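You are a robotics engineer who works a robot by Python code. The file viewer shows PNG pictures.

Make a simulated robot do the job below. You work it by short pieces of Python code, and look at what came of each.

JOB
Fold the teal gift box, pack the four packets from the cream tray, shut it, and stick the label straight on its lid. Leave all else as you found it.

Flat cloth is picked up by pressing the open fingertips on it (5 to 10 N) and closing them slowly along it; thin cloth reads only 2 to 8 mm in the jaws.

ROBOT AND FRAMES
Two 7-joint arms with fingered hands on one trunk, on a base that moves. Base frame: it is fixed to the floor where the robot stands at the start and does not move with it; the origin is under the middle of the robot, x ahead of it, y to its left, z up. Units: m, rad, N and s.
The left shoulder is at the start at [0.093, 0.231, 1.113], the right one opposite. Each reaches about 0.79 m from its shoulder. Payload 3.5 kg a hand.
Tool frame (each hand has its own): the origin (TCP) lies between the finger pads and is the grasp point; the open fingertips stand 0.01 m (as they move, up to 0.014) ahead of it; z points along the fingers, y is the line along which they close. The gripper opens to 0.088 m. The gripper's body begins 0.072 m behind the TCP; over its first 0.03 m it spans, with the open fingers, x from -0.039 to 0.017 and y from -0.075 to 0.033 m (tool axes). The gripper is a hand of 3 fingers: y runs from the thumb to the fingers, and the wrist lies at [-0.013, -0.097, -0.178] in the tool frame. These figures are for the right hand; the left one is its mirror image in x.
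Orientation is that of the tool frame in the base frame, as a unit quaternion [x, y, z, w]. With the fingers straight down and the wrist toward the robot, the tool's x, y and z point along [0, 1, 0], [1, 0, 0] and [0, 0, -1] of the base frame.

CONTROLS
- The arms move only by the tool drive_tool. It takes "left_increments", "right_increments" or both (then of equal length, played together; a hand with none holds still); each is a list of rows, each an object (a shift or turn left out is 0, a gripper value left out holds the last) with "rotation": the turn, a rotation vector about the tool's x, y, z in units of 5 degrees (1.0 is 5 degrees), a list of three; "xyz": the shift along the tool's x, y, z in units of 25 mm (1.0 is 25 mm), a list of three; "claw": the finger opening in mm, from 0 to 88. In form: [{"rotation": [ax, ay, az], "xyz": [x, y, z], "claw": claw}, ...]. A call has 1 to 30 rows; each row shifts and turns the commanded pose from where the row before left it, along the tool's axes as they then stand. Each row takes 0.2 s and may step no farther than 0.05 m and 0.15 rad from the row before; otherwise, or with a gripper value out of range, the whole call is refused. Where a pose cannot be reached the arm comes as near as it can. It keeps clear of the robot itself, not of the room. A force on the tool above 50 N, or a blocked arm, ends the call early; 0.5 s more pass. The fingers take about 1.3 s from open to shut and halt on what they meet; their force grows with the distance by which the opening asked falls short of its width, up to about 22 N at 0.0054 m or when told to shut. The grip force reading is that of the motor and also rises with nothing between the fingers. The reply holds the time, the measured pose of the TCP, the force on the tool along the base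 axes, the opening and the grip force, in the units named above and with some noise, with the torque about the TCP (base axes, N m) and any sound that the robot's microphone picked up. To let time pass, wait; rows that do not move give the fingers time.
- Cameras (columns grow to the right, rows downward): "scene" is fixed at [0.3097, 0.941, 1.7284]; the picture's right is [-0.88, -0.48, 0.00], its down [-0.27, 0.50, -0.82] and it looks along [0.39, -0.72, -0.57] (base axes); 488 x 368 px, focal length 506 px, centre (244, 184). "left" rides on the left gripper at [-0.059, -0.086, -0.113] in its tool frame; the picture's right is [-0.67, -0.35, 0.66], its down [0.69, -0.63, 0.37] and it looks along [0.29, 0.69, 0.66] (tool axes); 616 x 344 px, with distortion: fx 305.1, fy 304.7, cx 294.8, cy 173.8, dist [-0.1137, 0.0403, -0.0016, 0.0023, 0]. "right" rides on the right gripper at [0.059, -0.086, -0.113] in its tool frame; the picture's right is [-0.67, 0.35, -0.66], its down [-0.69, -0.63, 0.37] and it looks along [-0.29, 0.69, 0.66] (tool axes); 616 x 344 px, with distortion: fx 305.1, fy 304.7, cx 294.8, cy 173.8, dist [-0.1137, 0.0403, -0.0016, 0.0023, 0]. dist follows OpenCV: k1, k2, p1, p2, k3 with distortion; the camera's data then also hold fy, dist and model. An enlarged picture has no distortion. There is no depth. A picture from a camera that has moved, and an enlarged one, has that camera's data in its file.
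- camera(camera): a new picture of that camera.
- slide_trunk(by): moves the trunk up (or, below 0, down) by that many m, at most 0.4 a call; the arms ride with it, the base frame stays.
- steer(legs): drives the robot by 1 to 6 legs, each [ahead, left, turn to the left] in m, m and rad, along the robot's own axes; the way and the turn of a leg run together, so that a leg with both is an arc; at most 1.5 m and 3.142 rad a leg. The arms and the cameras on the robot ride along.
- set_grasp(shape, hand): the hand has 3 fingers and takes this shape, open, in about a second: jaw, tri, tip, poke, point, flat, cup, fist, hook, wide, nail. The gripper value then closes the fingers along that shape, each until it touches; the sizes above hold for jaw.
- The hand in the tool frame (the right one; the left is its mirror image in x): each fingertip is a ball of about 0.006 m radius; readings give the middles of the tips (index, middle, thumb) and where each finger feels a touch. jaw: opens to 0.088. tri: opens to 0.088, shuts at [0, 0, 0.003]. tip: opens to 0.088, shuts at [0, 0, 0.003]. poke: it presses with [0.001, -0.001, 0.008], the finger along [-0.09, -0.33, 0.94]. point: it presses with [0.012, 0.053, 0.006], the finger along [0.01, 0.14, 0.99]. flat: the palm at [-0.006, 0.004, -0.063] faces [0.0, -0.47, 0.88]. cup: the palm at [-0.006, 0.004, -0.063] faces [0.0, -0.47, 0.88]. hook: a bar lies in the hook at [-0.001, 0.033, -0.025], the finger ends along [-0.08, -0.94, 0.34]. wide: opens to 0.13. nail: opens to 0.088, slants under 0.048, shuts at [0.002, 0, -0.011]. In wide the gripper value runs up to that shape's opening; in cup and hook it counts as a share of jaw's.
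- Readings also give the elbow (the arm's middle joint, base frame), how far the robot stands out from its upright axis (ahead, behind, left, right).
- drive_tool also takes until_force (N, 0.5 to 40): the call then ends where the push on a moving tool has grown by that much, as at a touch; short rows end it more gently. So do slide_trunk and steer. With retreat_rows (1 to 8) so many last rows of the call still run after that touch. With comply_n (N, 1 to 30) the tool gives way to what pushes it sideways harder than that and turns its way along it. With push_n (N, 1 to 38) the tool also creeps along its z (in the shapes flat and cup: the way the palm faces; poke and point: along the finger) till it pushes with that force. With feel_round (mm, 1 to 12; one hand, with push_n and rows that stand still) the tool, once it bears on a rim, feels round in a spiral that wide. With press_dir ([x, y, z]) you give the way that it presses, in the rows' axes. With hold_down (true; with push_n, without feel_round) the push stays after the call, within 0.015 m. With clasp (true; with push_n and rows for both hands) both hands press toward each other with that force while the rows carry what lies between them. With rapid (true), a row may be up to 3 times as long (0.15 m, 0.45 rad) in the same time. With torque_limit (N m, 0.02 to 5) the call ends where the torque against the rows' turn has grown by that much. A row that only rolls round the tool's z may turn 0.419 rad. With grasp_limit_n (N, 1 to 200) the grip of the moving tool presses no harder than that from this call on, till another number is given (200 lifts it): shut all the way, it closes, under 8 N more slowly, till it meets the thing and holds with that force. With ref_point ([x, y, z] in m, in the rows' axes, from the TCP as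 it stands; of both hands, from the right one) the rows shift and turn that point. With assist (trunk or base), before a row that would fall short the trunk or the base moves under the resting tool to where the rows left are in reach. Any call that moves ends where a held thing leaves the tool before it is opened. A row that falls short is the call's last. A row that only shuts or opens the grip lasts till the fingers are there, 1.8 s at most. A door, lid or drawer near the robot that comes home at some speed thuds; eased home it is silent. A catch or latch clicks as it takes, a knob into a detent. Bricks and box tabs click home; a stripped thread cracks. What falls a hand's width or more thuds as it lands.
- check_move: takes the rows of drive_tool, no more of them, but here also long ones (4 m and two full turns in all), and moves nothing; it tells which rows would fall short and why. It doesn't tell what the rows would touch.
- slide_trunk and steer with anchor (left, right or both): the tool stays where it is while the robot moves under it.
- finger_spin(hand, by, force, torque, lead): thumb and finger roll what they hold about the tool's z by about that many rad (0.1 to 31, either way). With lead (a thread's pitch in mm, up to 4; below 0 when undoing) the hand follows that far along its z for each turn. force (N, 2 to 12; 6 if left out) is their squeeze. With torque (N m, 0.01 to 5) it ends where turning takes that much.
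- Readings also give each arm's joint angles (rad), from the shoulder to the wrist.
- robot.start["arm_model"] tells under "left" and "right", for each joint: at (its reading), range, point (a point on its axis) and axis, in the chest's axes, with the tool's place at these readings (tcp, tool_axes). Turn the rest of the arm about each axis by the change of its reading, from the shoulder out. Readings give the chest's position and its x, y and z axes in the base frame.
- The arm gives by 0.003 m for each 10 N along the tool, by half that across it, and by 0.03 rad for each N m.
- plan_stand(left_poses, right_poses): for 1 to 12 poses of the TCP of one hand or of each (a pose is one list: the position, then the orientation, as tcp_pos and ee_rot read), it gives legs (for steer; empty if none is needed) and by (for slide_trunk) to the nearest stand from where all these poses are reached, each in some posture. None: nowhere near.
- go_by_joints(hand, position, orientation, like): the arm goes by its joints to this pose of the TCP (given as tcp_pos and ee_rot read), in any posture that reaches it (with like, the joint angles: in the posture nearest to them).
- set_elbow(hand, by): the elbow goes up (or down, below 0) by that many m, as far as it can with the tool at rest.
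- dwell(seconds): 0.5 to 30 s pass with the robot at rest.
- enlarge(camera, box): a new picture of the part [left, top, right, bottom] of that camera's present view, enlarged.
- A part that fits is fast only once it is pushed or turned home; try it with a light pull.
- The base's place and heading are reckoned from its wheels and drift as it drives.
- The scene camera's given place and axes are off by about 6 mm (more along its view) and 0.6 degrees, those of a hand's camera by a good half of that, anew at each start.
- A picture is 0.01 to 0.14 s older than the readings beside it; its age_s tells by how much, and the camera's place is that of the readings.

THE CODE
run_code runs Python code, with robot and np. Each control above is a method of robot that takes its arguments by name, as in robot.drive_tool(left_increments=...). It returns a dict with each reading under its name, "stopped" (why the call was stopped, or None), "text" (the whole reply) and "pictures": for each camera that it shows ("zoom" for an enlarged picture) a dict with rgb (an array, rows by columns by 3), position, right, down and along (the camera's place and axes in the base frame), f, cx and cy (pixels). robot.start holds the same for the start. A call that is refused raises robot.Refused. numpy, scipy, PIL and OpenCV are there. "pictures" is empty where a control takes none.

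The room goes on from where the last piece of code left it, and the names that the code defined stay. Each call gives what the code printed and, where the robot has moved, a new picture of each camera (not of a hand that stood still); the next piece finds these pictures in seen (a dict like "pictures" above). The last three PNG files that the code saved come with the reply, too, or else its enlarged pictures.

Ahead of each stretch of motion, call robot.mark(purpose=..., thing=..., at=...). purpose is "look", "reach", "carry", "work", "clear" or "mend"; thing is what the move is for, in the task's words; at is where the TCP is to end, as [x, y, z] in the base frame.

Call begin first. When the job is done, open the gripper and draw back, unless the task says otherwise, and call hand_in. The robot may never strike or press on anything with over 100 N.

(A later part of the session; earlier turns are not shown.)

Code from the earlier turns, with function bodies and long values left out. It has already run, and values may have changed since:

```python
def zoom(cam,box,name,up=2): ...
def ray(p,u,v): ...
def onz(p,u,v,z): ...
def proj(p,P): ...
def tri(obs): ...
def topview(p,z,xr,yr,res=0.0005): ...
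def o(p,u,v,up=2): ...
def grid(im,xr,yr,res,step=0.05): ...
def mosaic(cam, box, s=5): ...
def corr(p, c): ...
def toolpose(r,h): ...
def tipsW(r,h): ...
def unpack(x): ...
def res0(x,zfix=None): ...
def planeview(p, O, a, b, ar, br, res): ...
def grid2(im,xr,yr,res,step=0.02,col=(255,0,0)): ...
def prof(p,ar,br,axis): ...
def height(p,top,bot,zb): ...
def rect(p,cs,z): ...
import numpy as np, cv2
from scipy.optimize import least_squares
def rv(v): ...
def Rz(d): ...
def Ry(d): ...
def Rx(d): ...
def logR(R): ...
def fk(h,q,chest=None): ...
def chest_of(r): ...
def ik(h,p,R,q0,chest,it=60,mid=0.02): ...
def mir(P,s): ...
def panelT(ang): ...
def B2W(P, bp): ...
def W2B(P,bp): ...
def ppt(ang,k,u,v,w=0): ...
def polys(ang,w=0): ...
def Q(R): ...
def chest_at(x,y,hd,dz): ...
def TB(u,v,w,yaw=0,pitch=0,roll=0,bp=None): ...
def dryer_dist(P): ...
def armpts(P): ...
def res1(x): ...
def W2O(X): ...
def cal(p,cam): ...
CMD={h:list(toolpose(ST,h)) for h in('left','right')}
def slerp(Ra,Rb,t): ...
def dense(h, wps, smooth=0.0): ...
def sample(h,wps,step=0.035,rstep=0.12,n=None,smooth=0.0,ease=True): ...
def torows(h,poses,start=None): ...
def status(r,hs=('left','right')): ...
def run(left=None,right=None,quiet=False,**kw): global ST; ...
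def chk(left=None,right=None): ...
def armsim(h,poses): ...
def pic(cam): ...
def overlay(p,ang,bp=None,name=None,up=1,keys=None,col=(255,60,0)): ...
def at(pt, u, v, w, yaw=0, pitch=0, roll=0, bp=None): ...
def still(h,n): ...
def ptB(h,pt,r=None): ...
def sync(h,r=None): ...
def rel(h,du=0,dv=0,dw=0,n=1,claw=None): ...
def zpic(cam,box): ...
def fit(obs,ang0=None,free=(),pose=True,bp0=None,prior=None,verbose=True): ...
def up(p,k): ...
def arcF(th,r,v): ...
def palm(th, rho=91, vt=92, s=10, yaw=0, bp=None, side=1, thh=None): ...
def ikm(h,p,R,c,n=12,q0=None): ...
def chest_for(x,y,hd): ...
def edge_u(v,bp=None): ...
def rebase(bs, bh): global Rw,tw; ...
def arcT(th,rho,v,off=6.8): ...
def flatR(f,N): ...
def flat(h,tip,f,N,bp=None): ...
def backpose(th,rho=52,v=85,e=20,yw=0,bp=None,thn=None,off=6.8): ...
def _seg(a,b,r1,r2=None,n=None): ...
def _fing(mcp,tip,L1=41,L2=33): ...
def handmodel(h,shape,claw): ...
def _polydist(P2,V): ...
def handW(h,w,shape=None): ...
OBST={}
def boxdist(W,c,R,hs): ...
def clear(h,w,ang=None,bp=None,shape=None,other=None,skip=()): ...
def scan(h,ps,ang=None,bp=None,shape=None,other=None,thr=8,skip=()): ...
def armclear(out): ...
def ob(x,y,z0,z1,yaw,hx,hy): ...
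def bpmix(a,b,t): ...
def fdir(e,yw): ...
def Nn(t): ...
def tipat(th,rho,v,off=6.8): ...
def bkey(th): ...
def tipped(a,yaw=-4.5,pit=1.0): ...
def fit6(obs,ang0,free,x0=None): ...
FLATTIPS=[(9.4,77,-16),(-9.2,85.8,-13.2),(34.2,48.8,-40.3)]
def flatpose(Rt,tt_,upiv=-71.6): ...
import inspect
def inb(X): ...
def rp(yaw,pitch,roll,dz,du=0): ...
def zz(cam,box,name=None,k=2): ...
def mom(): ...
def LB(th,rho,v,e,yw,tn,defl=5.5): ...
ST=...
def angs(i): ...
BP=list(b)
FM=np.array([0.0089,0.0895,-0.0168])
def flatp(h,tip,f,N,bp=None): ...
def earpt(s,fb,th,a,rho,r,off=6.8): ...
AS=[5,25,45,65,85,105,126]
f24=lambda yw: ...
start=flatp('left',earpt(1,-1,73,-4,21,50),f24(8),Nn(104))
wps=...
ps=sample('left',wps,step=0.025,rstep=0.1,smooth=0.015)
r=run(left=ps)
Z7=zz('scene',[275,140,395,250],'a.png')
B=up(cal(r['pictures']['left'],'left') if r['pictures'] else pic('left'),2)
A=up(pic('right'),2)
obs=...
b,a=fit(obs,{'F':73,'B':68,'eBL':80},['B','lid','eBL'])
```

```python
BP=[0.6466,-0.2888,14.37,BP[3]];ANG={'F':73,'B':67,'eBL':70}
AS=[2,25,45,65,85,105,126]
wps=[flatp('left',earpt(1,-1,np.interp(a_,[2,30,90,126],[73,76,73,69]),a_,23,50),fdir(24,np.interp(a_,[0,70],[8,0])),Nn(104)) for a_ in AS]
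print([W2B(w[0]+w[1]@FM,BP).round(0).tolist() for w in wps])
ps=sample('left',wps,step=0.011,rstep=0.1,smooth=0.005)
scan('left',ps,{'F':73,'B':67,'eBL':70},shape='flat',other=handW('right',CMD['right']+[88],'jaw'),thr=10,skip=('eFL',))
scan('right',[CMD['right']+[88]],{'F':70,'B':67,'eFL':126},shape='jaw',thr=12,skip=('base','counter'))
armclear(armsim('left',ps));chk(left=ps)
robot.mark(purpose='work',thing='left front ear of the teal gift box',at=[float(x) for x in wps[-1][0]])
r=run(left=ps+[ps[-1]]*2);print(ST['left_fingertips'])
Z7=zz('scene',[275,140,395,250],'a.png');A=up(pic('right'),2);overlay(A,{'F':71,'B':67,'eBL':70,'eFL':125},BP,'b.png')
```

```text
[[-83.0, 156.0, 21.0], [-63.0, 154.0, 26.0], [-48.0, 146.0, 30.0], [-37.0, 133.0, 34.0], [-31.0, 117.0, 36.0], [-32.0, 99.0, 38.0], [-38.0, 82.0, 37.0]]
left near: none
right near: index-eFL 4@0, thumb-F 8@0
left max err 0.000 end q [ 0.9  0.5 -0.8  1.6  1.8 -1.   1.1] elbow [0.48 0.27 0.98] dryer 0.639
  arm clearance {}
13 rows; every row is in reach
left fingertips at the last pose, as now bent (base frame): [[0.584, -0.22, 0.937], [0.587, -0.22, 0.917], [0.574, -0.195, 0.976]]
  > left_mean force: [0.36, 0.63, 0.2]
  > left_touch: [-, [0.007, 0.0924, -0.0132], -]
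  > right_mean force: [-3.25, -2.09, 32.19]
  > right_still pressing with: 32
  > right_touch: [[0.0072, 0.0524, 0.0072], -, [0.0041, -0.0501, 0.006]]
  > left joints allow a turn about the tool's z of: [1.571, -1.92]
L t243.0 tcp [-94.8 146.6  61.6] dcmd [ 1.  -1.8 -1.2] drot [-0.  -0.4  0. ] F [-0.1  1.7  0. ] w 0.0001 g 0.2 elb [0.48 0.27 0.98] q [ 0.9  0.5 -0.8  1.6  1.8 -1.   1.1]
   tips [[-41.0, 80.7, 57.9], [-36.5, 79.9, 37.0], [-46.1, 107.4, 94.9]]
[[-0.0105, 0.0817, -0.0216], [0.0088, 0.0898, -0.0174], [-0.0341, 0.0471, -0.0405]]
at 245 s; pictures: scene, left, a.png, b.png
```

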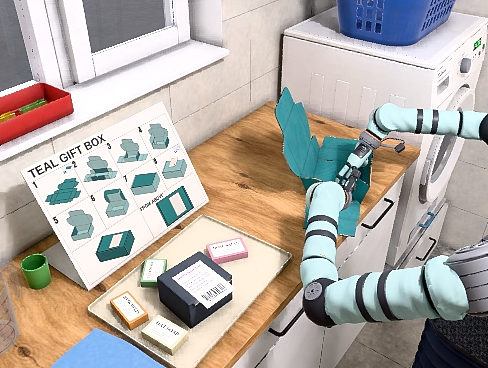

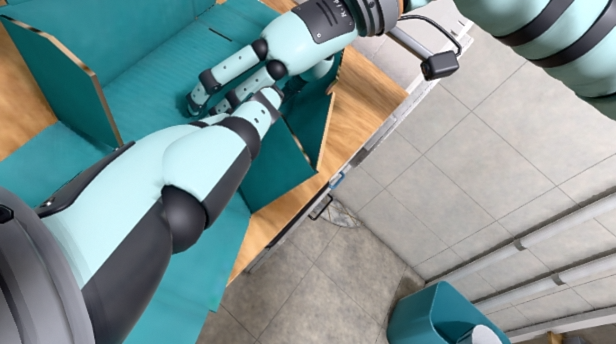

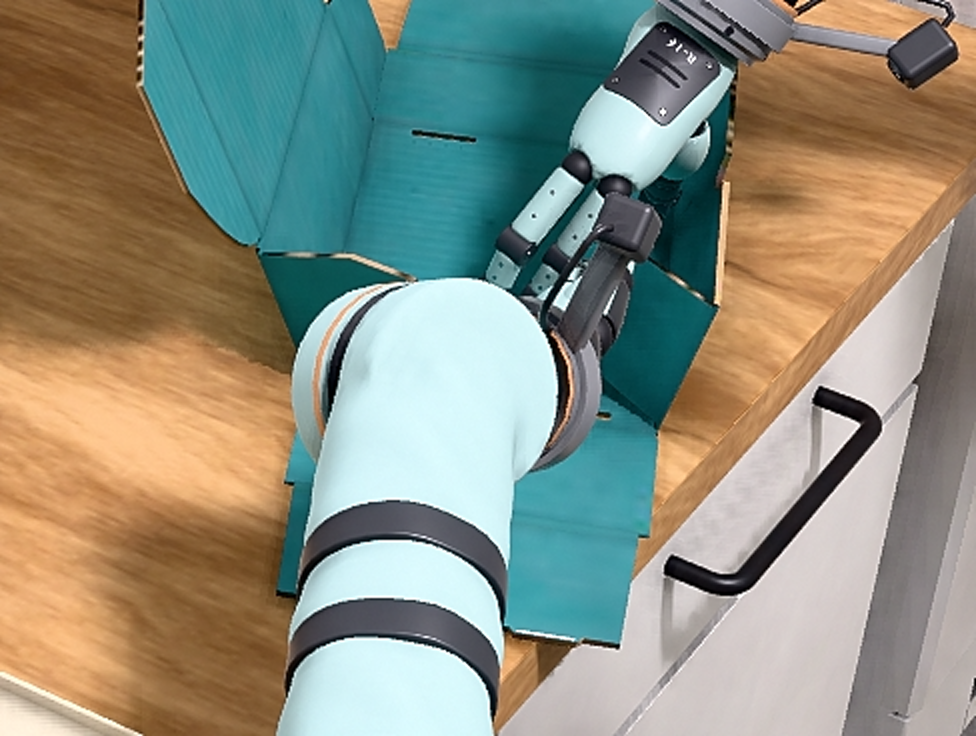

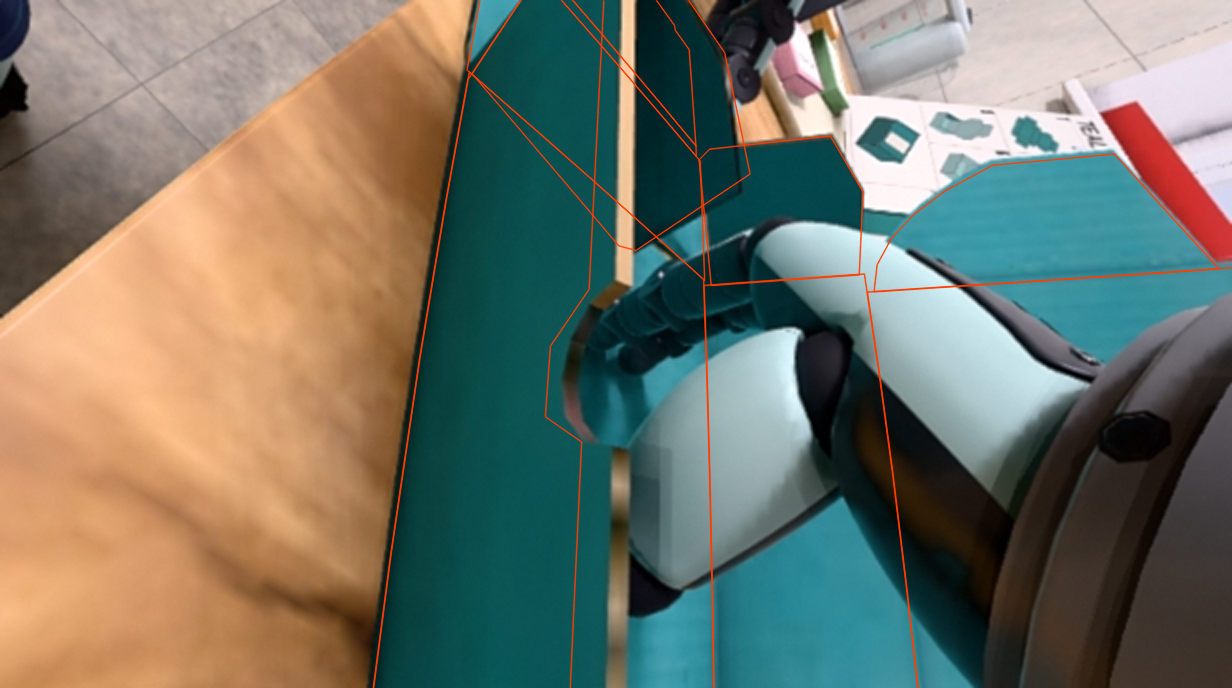

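View /workdir/runs/start0/card.png

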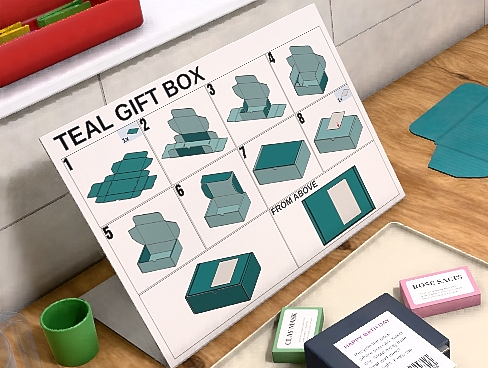

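```python
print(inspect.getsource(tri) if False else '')
def tri2(obs):
    def f(X): return np.concatenate([(proj(p,X)[0]-[px,py])*((X-p['position'])@p['along'])/p['f']*1000 for p,px,py in obs])
    s=least_squares(f,np.array([0.6,-0.2,0.85]));return s.x,s.fun.round(1)
for o in([(Z7,875,425),(B,650,277)],[(Z7,722,585),(B,515,351)],[(Z7,820,394),(B,629,253)]):
    X,res=tri2(o);print(X.round(3),W2B(X,BP).round(0),res)
print([ (v,round(edge_u(v),1)) for v in(-250,-100,0,109,177,241,250,300,400)])
for px,py in((660,515),(975,185),(570,640),(455,735)):
    print(W2B(onz(Z7,px,py,0.880),BP).round(1))
print({k:(np.round(v[0],3),np.round(v[2],3)) for k,v in OBST.items() if k in('counter','dryer')})
S=pic('scene');
for px,py in((313,291),(270,334),(297,316)):
    print(onz(S,px,py,0.815).round(3))
```

```text
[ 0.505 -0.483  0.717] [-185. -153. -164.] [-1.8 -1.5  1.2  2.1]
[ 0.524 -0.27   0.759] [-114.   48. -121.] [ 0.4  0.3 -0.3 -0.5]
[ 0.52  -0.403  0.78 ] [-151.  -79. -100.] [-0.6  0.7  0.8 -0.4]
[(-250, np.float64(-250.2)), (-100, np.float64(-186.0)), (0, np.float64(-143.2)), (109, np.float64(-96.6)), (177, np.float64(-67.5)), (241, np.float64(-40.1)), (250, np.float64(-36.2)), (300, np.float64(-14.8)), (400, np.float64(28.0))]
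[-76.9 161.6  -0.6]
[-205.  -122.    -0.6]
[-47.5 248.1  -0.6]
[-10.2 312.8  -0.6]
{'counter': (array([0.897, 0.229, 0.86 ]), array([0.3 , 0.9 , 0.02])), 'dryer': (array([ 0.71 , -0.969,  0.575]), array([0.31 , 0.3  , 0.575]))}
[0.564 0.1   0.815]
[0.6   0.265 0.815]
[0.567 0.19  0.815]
at 247 s; pictures: none, as the robot has not moved
```

```python
def Ns(t,s=1): return np.array([0,-s*np.sin(np.radians(t)),np.cos(np.radians(t))])
def sidept(s,u,th,g1,g2,r,off=6.8):
    d=lambda a:np.array([0,s*np.cos(np.radians(a)),np.sin(np.radians(a))])
    return np.array([u,s*109,0])+68.4*d(th)+6.8*d(th+g1)+r*d(th+g1+g2)-off*Ns(th+g1+g2,s)
def LS(tip,psi,e,t): return flatp('left',tip,fdir(e,psi),Ns(t))
ANG={'F':75,'B':67,'eBL':70,'eFL':70}
wa=[flatp('left',[-30,115,37],f24(0),Nn(100)),flatp('left',[-36,170,38],fdir(22,5),Nn(92)),flatp('left',[-70,255,26],fdir(16,32),Nn(50)),LS([-88,266,-8],55,8,10),LS([-76,255,-17],55,8,10),LS([-57,241,-15],55,8,10)]
pa=sample('left',wa,step=0.025,rstep=0.11,smooth=0.012)
Rn=TB(-24,-36,9.5,58,1,-10)
scan('left',pa[2:],ANG,shape='flat',other=handW('right',CMD['right']+[88],'jaw'),thr=10)
o=armsim('left',pa);armclear(o);chk(left=pa)
KS=[(0,0,0,-57,55,8,10),(20,1,1,-54,54,8,25),(45,2,2,-48,52,10,45),(70,3,3,-42,50,14,65),(90,4,4,-38,50,20,85),(92,15,15,-36,50,24,100),(93,25,35,-36,52,30,120),(92,30,60,-36,55,35,135)]
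wl=[LS(sidept(1,u,th,g1,g2,np.interp(th+g1+g2,[0,90,180],[56,54,48])),psi,e,t) for th,g1,g2,u,psi,e,t in KS]
print([W2B(w[0]+w[1]@FM,BP).round(0).tolist() for w in wl])
for w,k in zip(wl,KS):
    an=dict(ANG,oL=k[0],sL=k[1],iL=k[2],eBL=max(70,k[0]),eFL=max(70,k[0]))
    scan('left',[w],an,shape='flat',other=handW('right',Rn+(88,),'jaw'),thr=6)
scan('right',[Rn+(88,)],an,shape='jaw',thr=25,skip=('base','counter'))
o=armsim('left',pa+wl);armclear(o);print([x[0].round(1).tolist() for x in o[-9:]]);chk(left=pa[::3]+wl)
```

```text
left near: index-iL 3@21, middle-iL 3@21
left max err 0.000 end q [-0.1  0.  -0.8  1.8  0.8  0.7  1.5] elbow [0.16 0.27 0.86] dryer 0.655
  arm clearance {}
24 rows; every row is in reach
left fingertips at the last pose, as now bent (base frame): [[0.531, -0.049, 0.869], [0.532, -0.07, 0.869], [0.503, -0.013, 0.878]]
[[-57.0, 240.0, -7.0], [-54.0, 234.0, 40.0], [-48.0, 203.0, 90.0], [-42.0, 154.0, 122.0], [-38.0, 108.0, 129.0], [-36.0, 83.0, 122.0], [-36.0, 61.0, 103.0], [-36.0, 55.0, 79.0]]
left near: middle-iL -5@0, index-iL 2@0
left near: middle-iL -5@0, index-iL 1@0
left near: middle-iL -4@0, index-iL 3@0
left near: middle-iL -3@0, index-iL 6@0
left near: middle-iL -3@0
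left near: middle-iL -2@0
left near: middle-iL -2@0
left near: middle-iL -1@0
right near: thumb-F 16@0, thenar-F 23@0, thumb-oR 24@0
left max err 0.029 end q [ 0.8 -0.4 -0.4  1.6  0.5 -1.8  2.1] elbow [0.34 0.07 0.95] dryer 0.494
  arm clearance {}
[[-0.1, 0.0, -0.8, 1.8, 0.8, 0.7, 1.5], [-0.1, 0.0, -0.8, 1.9, 0.8, 0.7, 1.5], [-0.2, -0.1, -0.7, 2.0, 1.0, 0.3, 1.2], [-0.4, -0.4, -0.6, 2.1, 0.6, -0.3, 1.5], [-0.0, -0.4, -0.6, 2.1, 0.0, -0.7, 2.2], [0.3, -0.4, -0.6, 2.0, 0.1, -1.1, 2.3], [0.5, -0.4, -0.5, 1.9, 0.2, -1.3, 2.3], [0.7, -0.4, -0.5, 1.7, 0.3, -1.6, 2.2], [0.8, -0.4, -0.4, 1.6, 0.5, -1.8, 2.1]]
16 rows; every row is in reach
left fingertips at the last pose, as now bent (base frame): [[0.597, -0.254, 0.979], [0.601, -0.242, 0.961], [0.573, -0.259, 1.018]]
at 250 s; pictures: scene
```

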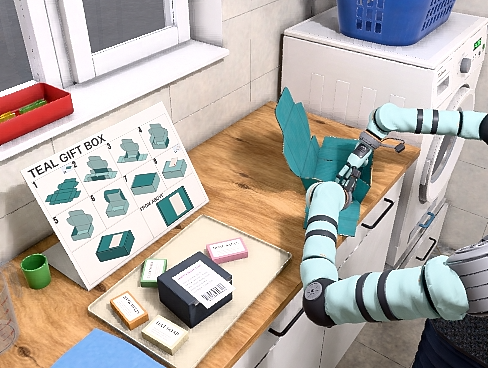

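```python
FLATTIPS[:]=[(10.4,81.3,-20),(-8.9,89.5,-16.8),(34.5,47.5,-40)]
FI=np.array([-0.0104,0.0813,-0.020])
def flatq(h,tip,psi,e,pt='m',t=90,bp=None):
    # thumb-up flat hand coming from its own side; t=90 palm toward the robot
    bp=bp or BP;s=1 if h=='left' else -1
    f=fdir(e,psi)*[1,s,1];R=Rz(bp[2])@flatR(f,Nn(t));q=(FM if pt=='m' else FI)*[s,1,1]
    return B2W(tip,bp)-R@q,R
wa=[flatq('left',[-30,115,37],0,24,t=100),flatq('left',[-36,170,38],5,22,t=98),flatq('left',[-72,250,26],16,15),flatq('left',[-84,268,-4],22,8,'i'),flatq('left',[-72,258,-16],22,8,'i'),flatq('left',[-57,240,-13],22,8,'i')]
pa=sample('left',wa,step=0.025,rstep=0.11,smooth=0.012)
scan('left',pa[2:],ANG,shape='flat',other=handW('right',CMD['right']+[88],'jaw'),thr=12)
o=armsim('left',pa);armclear(o);chk(left=pa)
KS=[(0,0,0,-57,56,22,8,'i'),(20,1,1,-54,56,21,8,'i'),(42,2,2,-48,57,20,9,'i'),(64,3,3,-42,60,18,12,'i'),(90,4,4,-38,50,16,18,'m'),(92,15,15,-36,52,15,24,'m'),(93,25,35,-36,51,15,28,'m'),(92,30,60,-36,49,15,32,'m')]
wl=[flatq('left',sidept(1,u,th,g1,g2,r_),psi,e,pt) for th,g1,g2,u,r_,psi,e,pt in KS]
print([W2B(w[0]+w[1]@FM,BP).round(0).tolist() for w in wl])
for w,k in zip(wl,KS):
    an=dict(ANG,oL=k[0],sL=k[1],iL=k[2],eBL=max(70,k[0]),eFL=max(70,k[0]))
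    scan('left',[w],an,shape='flat',other=handW('right',Rn+(88,),'jaw'),thr=8)
o=armsim('left',pa+wl);armclear(o);print([x[0].round(1).tolist() for x in o[-9:]]);chk(left=pa[::3]+wl)
```

```text
left near: middle-counter 3@9, index-iL 5@9, middle-iL 8@5, index-counter 9@9
left max err 0.000 end q [ 0.3  0.7 -0.8  2.   1.4 -0.2  0.8] elbow [0.33 0.42 0.91] dryer 0.655
  arm clearance {}
12 rows; every row is in reach
left fingertips at the last pose, as now bent (base frame): [[0.532, -0.07, 0.867], [0.536, -0.075, 0.847], [0.511, -0.042, 0.897]]
[[-53.0, 235.0, -27.0], [-50.0, 229.0, 20.0], [-44.0, 205.0, 66.0], [-38.0, 165.0, 101.0], [-38.0, 108.0, 126.0], [-36.0, 83.0, 123.0], [-36.0, 60.0, 104.0], [-36.0, 54.0, 79.0]]
left near: index-iL -1@0, middle-counter 4@0
left near: index-iL -0@0
left near: index-iL -0@0
left near: index-iL 0@0, middle-iL 4@0
left near: middle-iL 0@0, index-iL 5@0
left near: middle-iL 0@0
left near: middle-iL -0@0
left near: middle-iL -0@0
left max err 0.000 end q [ 1.   0.3 -0.7  1.7  1.4 -1.2  1.9] elbow [0.48 0.22 0.99] dryer 0.587
  arm clearance {}
[[0.3, 0.7, -0.8, 2.0, 1.4, -0.2, 0.8], [0.2, 0.7, -0.8, 2.0, 1.4, -0.2, 0.9], [0.2, 0.6, -0.6, 2.1, 1.2, -0.5, 1.2], [0.3, 0.6, -0.6, 2.2, 1.2, -0.7, 1.4], [0.5, 0.5, -0.6, 2.1, 1.2, -0.9, 1.6], [0.8, 0.4, -0.6, 2.0, 1.2, -1.0, 1.8], [0.9, 0.4, -0.6, 1.9, 1.3, -1.1, 1.9], [1.0, 0.4, -0.7, 1.7, 1.4, -1.1, 1.9], [1.0, 0.3, -0.7, 1.7, 1.4, -1.2, 1.9]]
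12 rows; every row is in reach
left fingertips at the last pose, as now bent (base frame): [[0.596, -0.25, 0.98], [0.6, -0.245, 0.959], [0.585, -0.233, 1.021]]
at 253 s; pictures: scene
```

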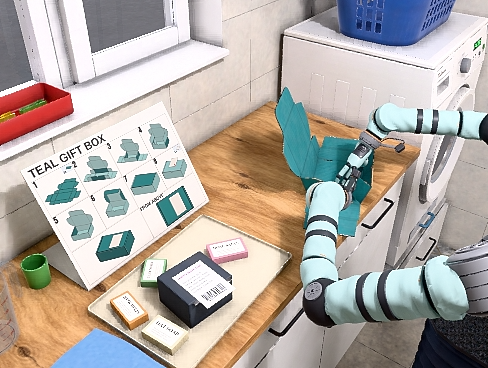

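```python
wa=[flatq('left',[-30,115,37],0,24,t=100),flatq('left',[-36,170,38],5,22,t=96),flatq('left',[-74,250,26],16,15,t=86),flatq('left',[-86,268,-4],22,8,'i',80),flatq('left',[-74,258,-16],22,8,'i',80),flatq('left',[-58,241,-13],22,8,'i',80)]
pa=sample('left',wa,step=0.02,rstep=0.11,smooth=0.012)
scan('left',pa[2:],ANG,shape='flat',thr=12)
sync('right');p0,R0m=CMD['right'];Rn=TB(-24,-36,9.5,58,1,-10)
up_=np.array([0,0,0.001])
wr=[(p0+24*up_,R0m),(Rn[0]+24*up_,Rn[1]),(Rn[0]+9*up_,Rn[1])]
pr=still('right',4)+sample('right',wr,n=len(pa)-4,smooth=0.006)
scan('right',pr[6:],ANG,shape='jaw',thr=10,skip=('base','counter'));chk(left=pa,right=pr)
robot.mark(purpose='reach',thing='left side panel of the teal gift box',at=[float(x) for x in wa[-1][0]])
r=run(left=pa,right=pr)
sync('right');r=run(right=still('right',5),push_n=16,hold_down=True)
Z7=zz('scene',[275,140,395,250],'a.png');B=up(pic('left'),2);overlay(B,ANG,BP,'b.png')
```

```text
left near: index-eFL 5@0, middle-eFL 5@0, index-iL 6@11, middle-counter 7@11, middle-iL 8@7, index-counter 10@11
right near: none
14 rows; every row is in reach
left fingertips at the last pose, as now bent (base frame): [[0.531, -0.07, 0.867], [0.532, -0.076, 0.848], [0.514, -0.038, 0.896]]
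right fingertips at the last pose, as now bent (base frame): [[0.644, -0.285, 0.878], [0.659, -0.287, 0.88], [0.618, -0.376, 0.888]]
  > right_touch: [[0.0074, 0.0522, 0.0073], [-0.0062, 0.0532, 0.0087], -]
  > left joints allow a turn about the tool's z of: [0.0, 0.0]
  > right joints allow a turn about the tool's z of: [3.491, -0.698]
L t259.7 tcp [-132.3  278.9   -8. ] dcmd [ 1.6  1.5 -0.8] drot [ 0.1 -0.4  0.2] F [0.3 0.2 0.5] w 0.0001 g 0.0 elb [0.3  0.41 0.9 ] q [ 0.2  0.6 -0.7  2.   1.8 -0.3  0.5]
   tips [[-56.7, 243.1, -13.6], [-55.8, 236.5, -33.6], [-65.4, 278.2, 15.2]]
R t259.7 tcp [-23.2 -35.5  12.3] dcmd [ 0.8  0.5 -6.2] drot [-0.9 -0.  -0.2] F [-0.5 -0.7 17.1] w 0.0797 g 0.0 elb [ 0.3  -0.42  1.09] q [ 1.2  0.8 -1.   1.1  2.2 -1.4 -0.9]
   tips [[-1.4, 8.0, 7.9], [12.1, 1.2, 8.9], [-50.4, -78.6, 13.0]]
  > left_mean force: [0.07, -0.19, -0.04]
  > right_mean force: [1.62, 0.21, 17.19]
  > right_still pressing with: 16
  > right_touch: [[0.0077, 0.0494, 0.0082], [-0.0047, 0.0516, 0.0095], -]
  > right joints allow a turn about the tool's z of: [3.491, -0.698]
R t261.3 tcp [-23.1 -35.   12.9] dcmd [0.1 0.6 0.6] drot [ 0.   0.1 -0.1] F [ 2.5  0.3 17. ] w 0.0849 g 0.1 elb [ 0.3  -0.41  1.09] q [ 1.2  0.8 -1.   1.1  2.2 -1.4 -0.9]
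   tips [[-1.8, 5.1, 7.5], [10.8, 1.7, 9.5], [-50.4, -78.0, 13.6]]
at 261 s; pictures: scene, right, left, a.png, b.png
```

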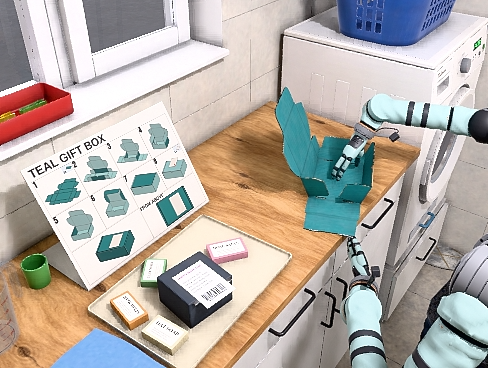

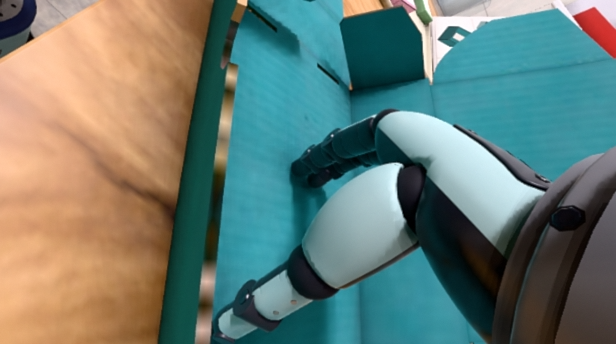

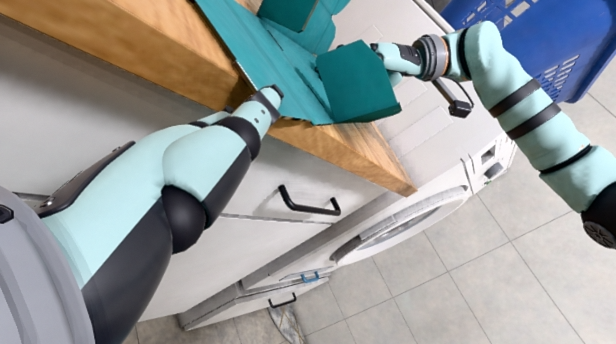

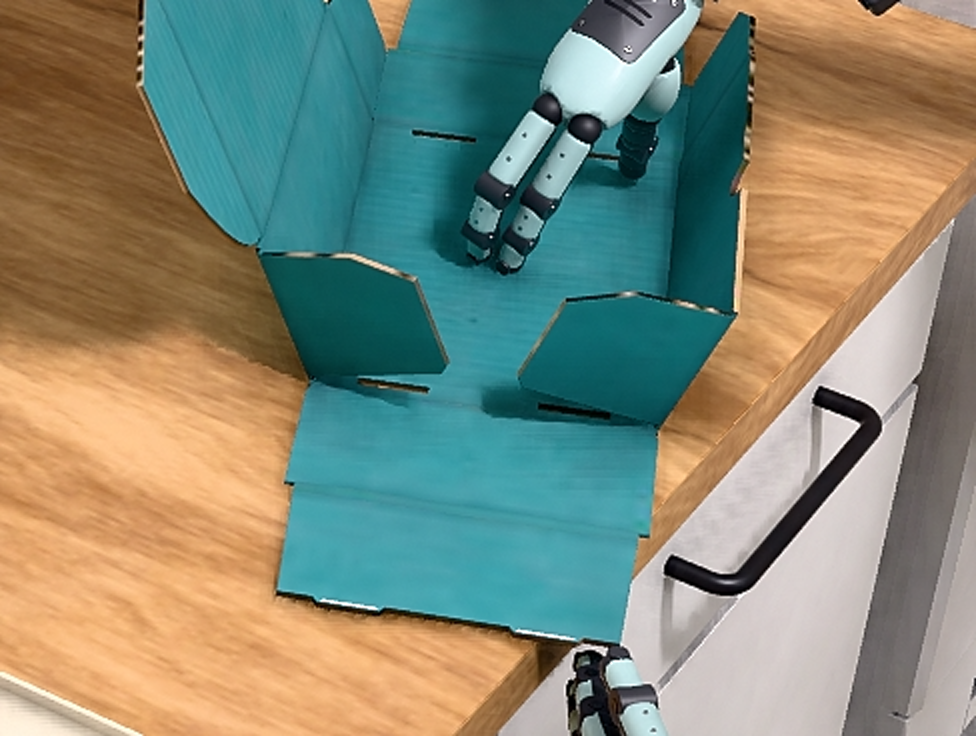

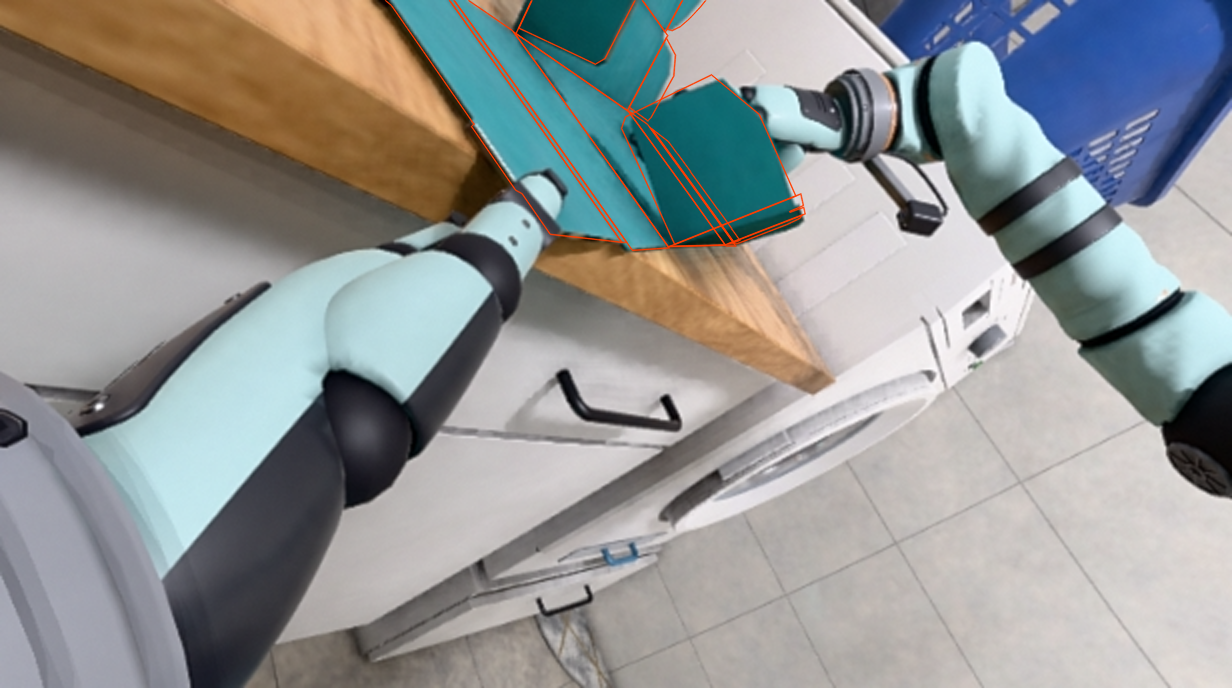

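```python
KS=[(0,0,0,-58,57,22,8,'i',80),(20,1,1,-54,56,21,8,'i',82),(42,2,2,-48,57,20,9,'i',86),(64,3,3,-42,60,18,12,'i',90),(80,4,4,-39,44,17,16,'m',90),(91,5,5,-38,50,16,18,'m',90)]
wl=[flatq('left',sidept(1,u,th,g1,g2,r_),psi,e,pt,t) for th,g1,g2,u,r_,psi,e,pt,t in KS]
print([W2B(w[0]+w[1]@FM,BP).round(0).tolist() for w in wl])
ps=sample('left',wl,step=0.014,rstep=0.1,smooth=0.015)
chk(left=ps)
robot.mark(purpose='work',thing='left side wall of the teal gift box',at=[float(x) for x in wl[-1][0]])
r=run(left=ps+[ps[-1]]*3)
Z7=zz('scene',[275,130,395,240],'a.png');B=up(pic('left'),2);an=dict(F=73,B=67,eBL=90,eFL=90,oL=91,sL=5,iL=5);overlay(B,an,BP,'b.png');A=up(pic('right'),2);overlay(A,an,BP,'c.png')
```

```text
[[-57.0, 235.0, -27.0], [-53.0, 228.0, 20.0], [-45.0, 204.0, 66.0], [-38.0, 165.0, 101.0], [-39.0, 130.0, 118.0], [-38.0, 104.0, 126.0]]
17 rows; every row is in reach
left fingertips at the last pose, as now bent (base frame): [[0.58, -0.197, 1.027], [0.583, -0.198, 1.006], [0.565, -0.171, 1.062]]
  > left_mean force: [-0.11, 1.14, -0.1]
  > left_touch: [-, [0.0054, 0.0961, -0.017], -]
  > right_mean force: [3.35, 1.04, 17.1]
  > right_still pressing with: 16
  > right_touch: [[0.0088, 0.0485, 0.0085], -, -]
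  > left joints allow a turn about the tool's z of: [0.524, -1.92]
L t266.5 tcp [-111.9  152.3  150.8] dcmd [-0.4  0.1 -0.4] drot [-0.  -0.3  0.1] F [-1.2  0.9 -0.8] w 0.0001 g 0.2 elb [0.46 0.28 0.95] q [ 0.8  0.4 -0.6  2.   1.2 -1.   1.8]
   tips [[-46.5, 107.0, 145.5], [-36.5, 105.2, 125.5], [-50.2, 135.4, 181.3]]
at 267 s; pictures: scene, left, a.png, b.png, c.png
```

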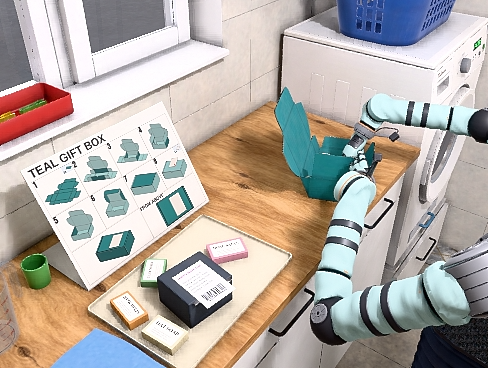

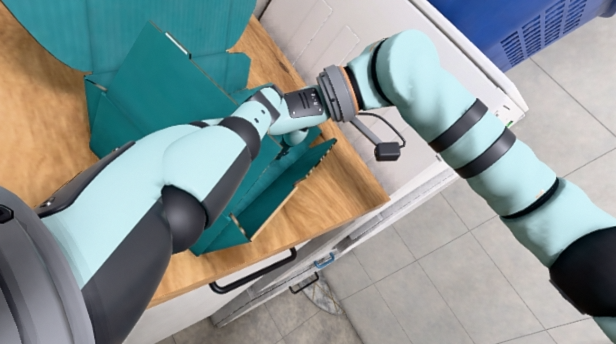

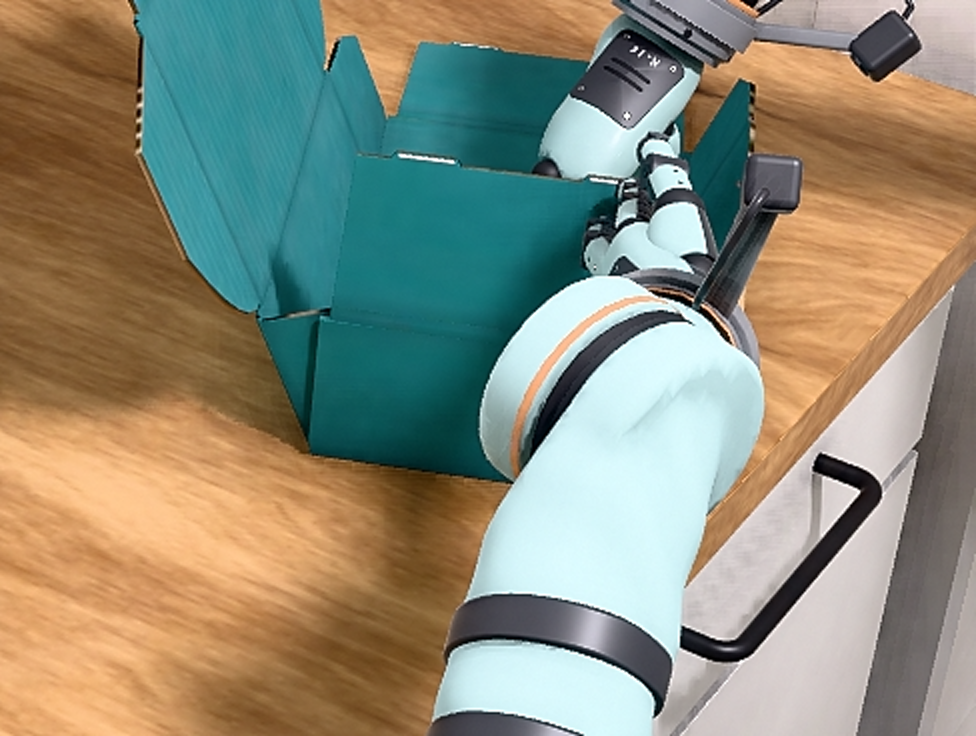

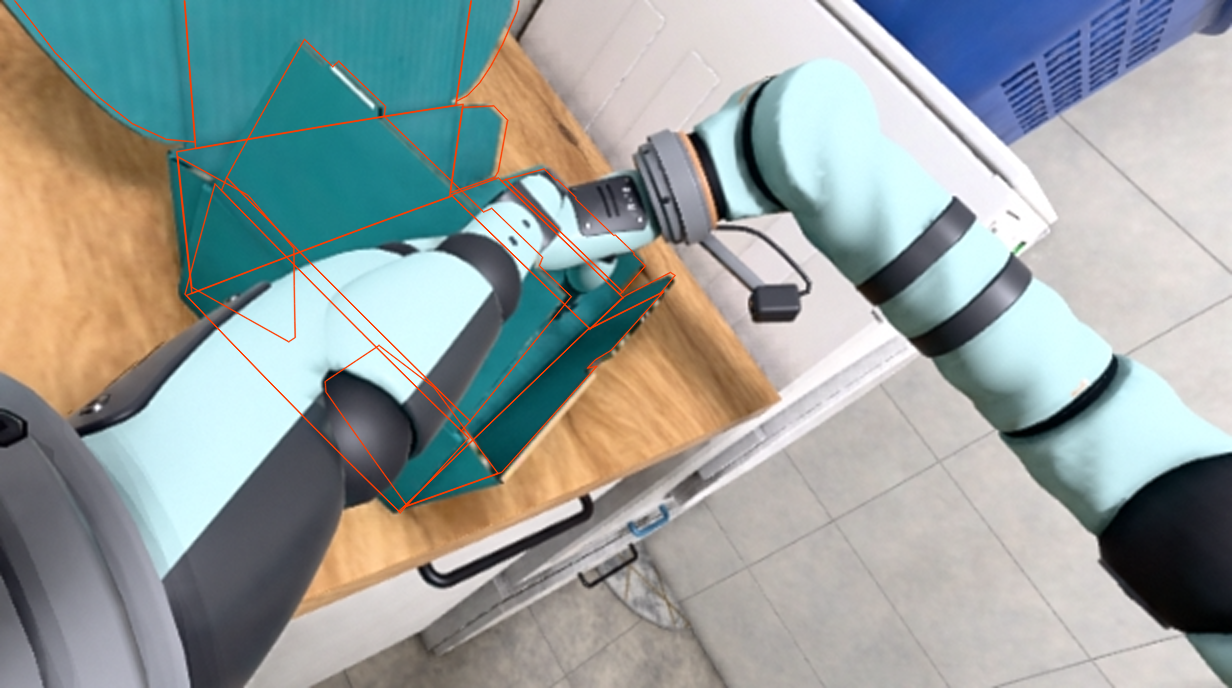

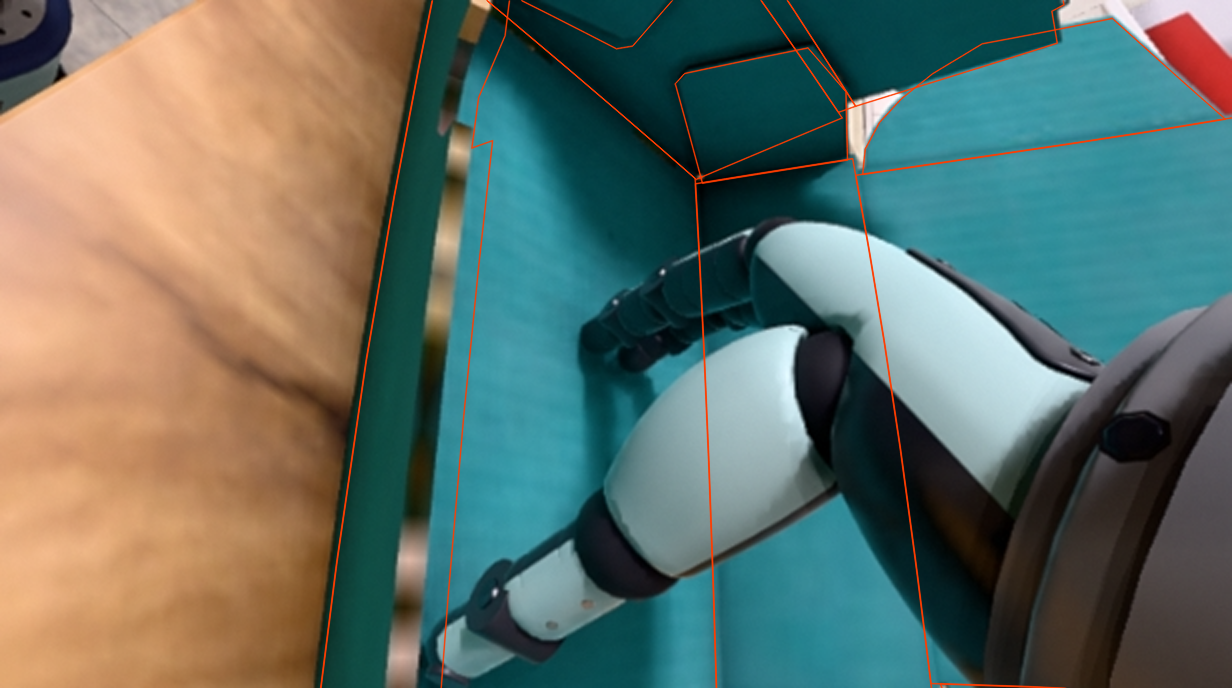

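```python
KS=[(92,14,14,-36,51,15,24,'m',90),(94,22,33,-36,50,15,28,'m',90)]
wl=[flatq('left',sidept(1,u,th,g1,g2,r_),psi,e,pt,t) for th,g1,g2,u,r_,psi,e,pt,t in KS]
print([W2B(w[0]+w[1]@FM,BP).round(0).tolist() for w in wl])
ps=sample('left',wl,step=0.008,rstep=0.1,smooth=0.015)
r=run(left=ps+[ps[-1]]*3)
Z7=zz('scene',[275,130,395,240],'a.png');B=up(pic('left'),2);an=dict(F=71,B=66,eBL=95,eFL=95,oL=94,sL=22,iL=33);overlay(B,an,BP,'b.png');A=up(pic('right'),2);overlay(A,an,BP,'c.png')
```

```text
[[-36.0, 85.0, 122.0], [-36.0, 62.0, 106.0]]
  > left_mean force: [-0.55, 1.89, 1.74]
  > left_touch: [-, [0.0127, 0.0951, -0.0148], -]
  > right_mean force: [3.05, 0.53, 17.13]
  > right_still pressing with: 16
  > right_touch: [[0.0089, 0.0492, 0.0085], -, -]
  > left joints allow a turn about the tool's z of: [2.443, -1.571]
L t269.0 tcp [-106.2  106.2  141.5] dcmd [ 1.5 -0.7  0.6] drot [-0.1 -0.4  0.4] F [0.9 2.2 1.9] w 0.0001 g 0.0 elb [0.48 0.23 0.99] q [ 1.   0.4 -0.7  1.8  1.3 -1.1  1.9]
   tips [[-42.2, 60.8, 127.3], [-35.9, 62.8, 106.3], [-44.7, 82.5, 167.5]]
at 269 s; pictures: scene, left, a.png, b.png, c.png
```

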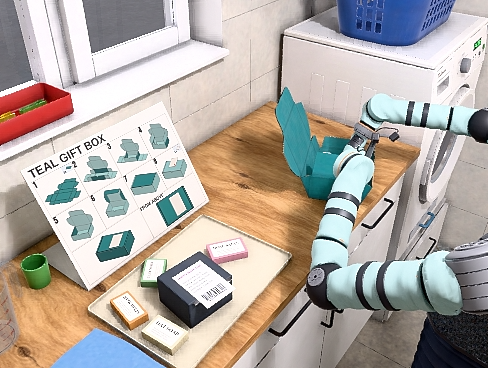

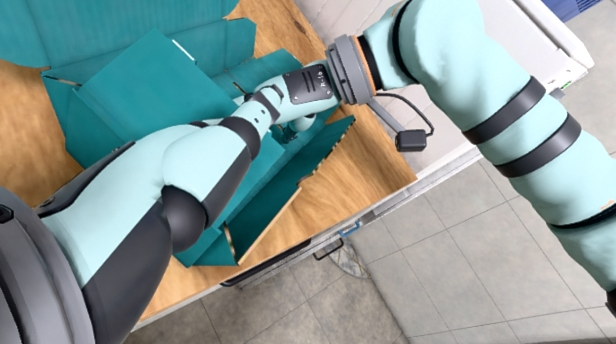

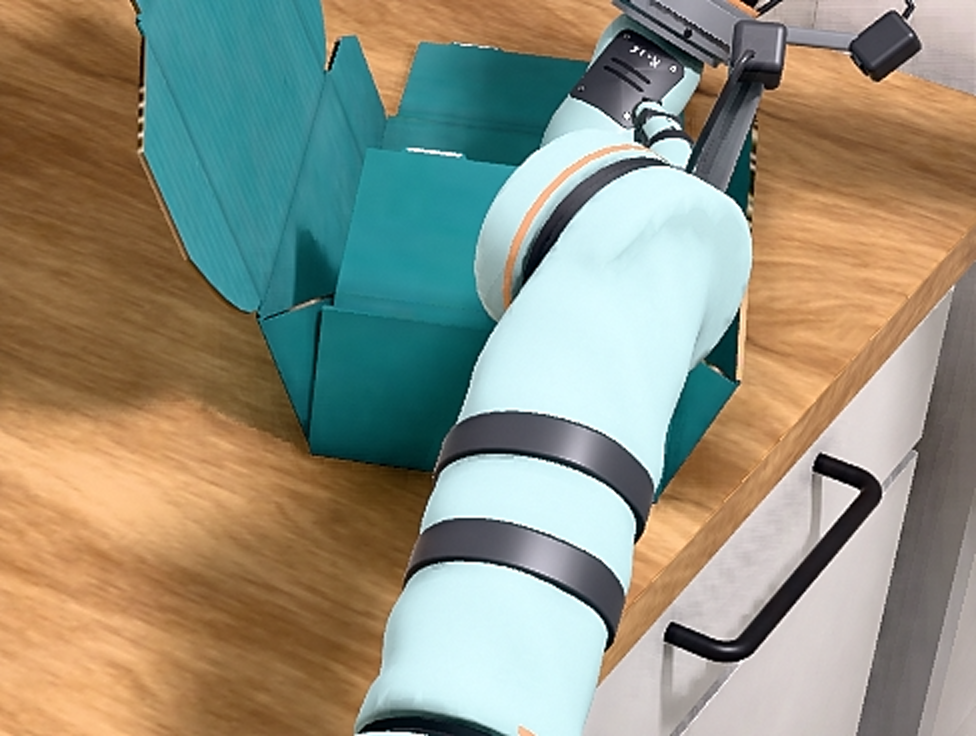

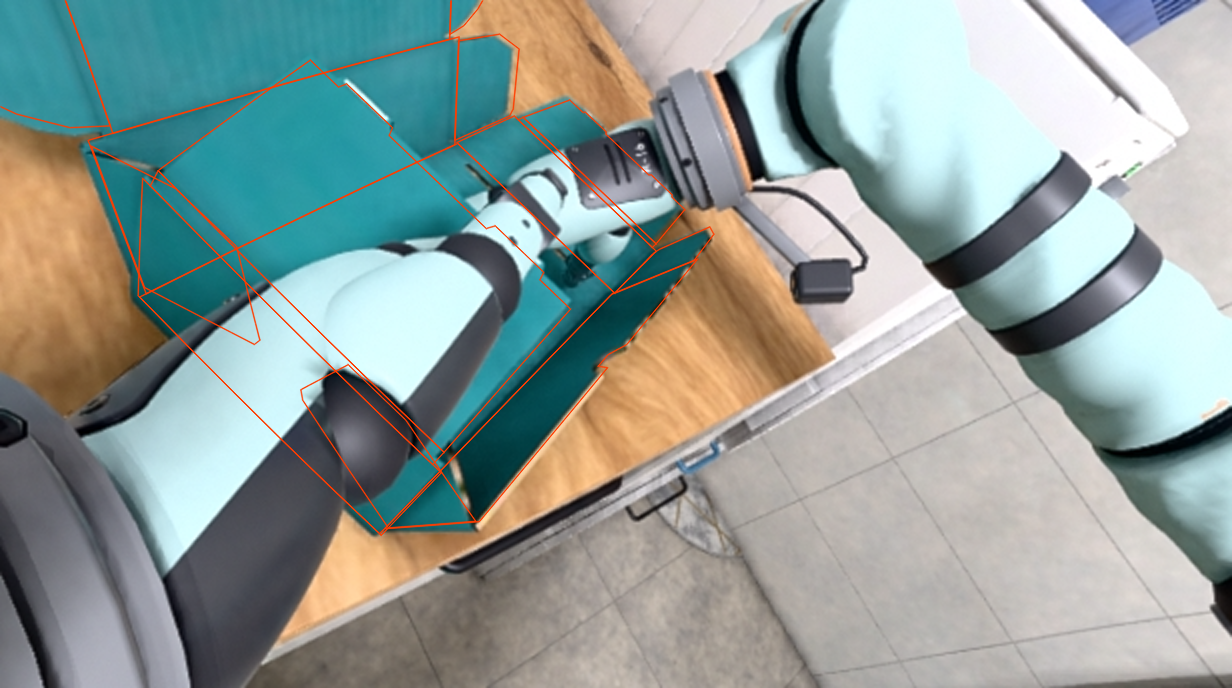

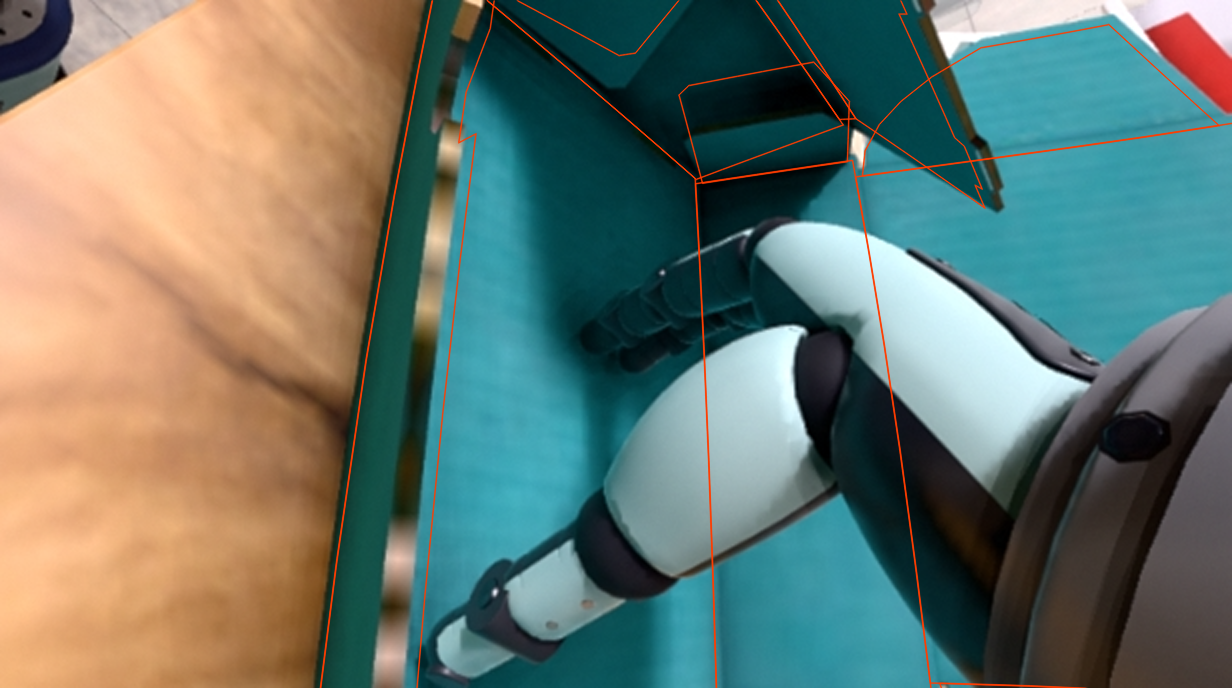

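```python
obs=[(Z7,'base',(71.6,109,0),311,455),(Z7,'B',(140.2,106,0),258,318),(Z7,'oL',(73,177.4,0),323,307),(Z7,'iL',(66,250,0),366,149),(Z7,'iR',(66,-250,0),421,43),(Z7,'F',(-140,106,0),740,381),
(B,'B',(140.2,106,0),82,147),(B,'oL',(73,177.4,0),142,177),(B,'iL',(66,250,0),314,62),(B,'F',(-140,106,0),476,529),(B,'base',(-71.6,109,0),375,534),(B,'iR',(66,-250,0),568,98),
(A,'eBL',(76,172,0),686,140),(A,'eFL',(-76,172,0),620,88),(A,'iL',(66,250,0),1000,208),(A,'F',(-140,-11,0),447,124)]
b,a=fit(obs,dict(F=70,B=66,eBL=115,eFL=110,oL=96,sL=22,iL=28),['F','B','eBL','eFL','oL','sL','iL'])
zz('scene',[295,165,330,195],'a.png')
zz('left',[20,40,160,150],'b.png')
```

```text
pose [ 0.6463 -0.2877 14.3396  0.8806] d [-0.3  1.1 -0. ] ang {'F': 68.5, 'B': 66.4, 'eBL': 113.3, 'eFL': 113.1, 'oL': 96.5, 'sL': 46.6, 'iL': 0.6} res [-0.3 -0.2 -0.6  0.4 -0.5  1.7 -0.5  1.6 -1.2  3.2 -0.7  0.7  1.1 -1.9  1.8 -0.2 -0.1 -3.1  2.   0.3  0.9  0.5  0.7  1.7 -0.7  0.1 -0.3 -0.2 -1.6 -0.2  0.9
  0.1]
at 269 s; pictures: a.png, b.png
```

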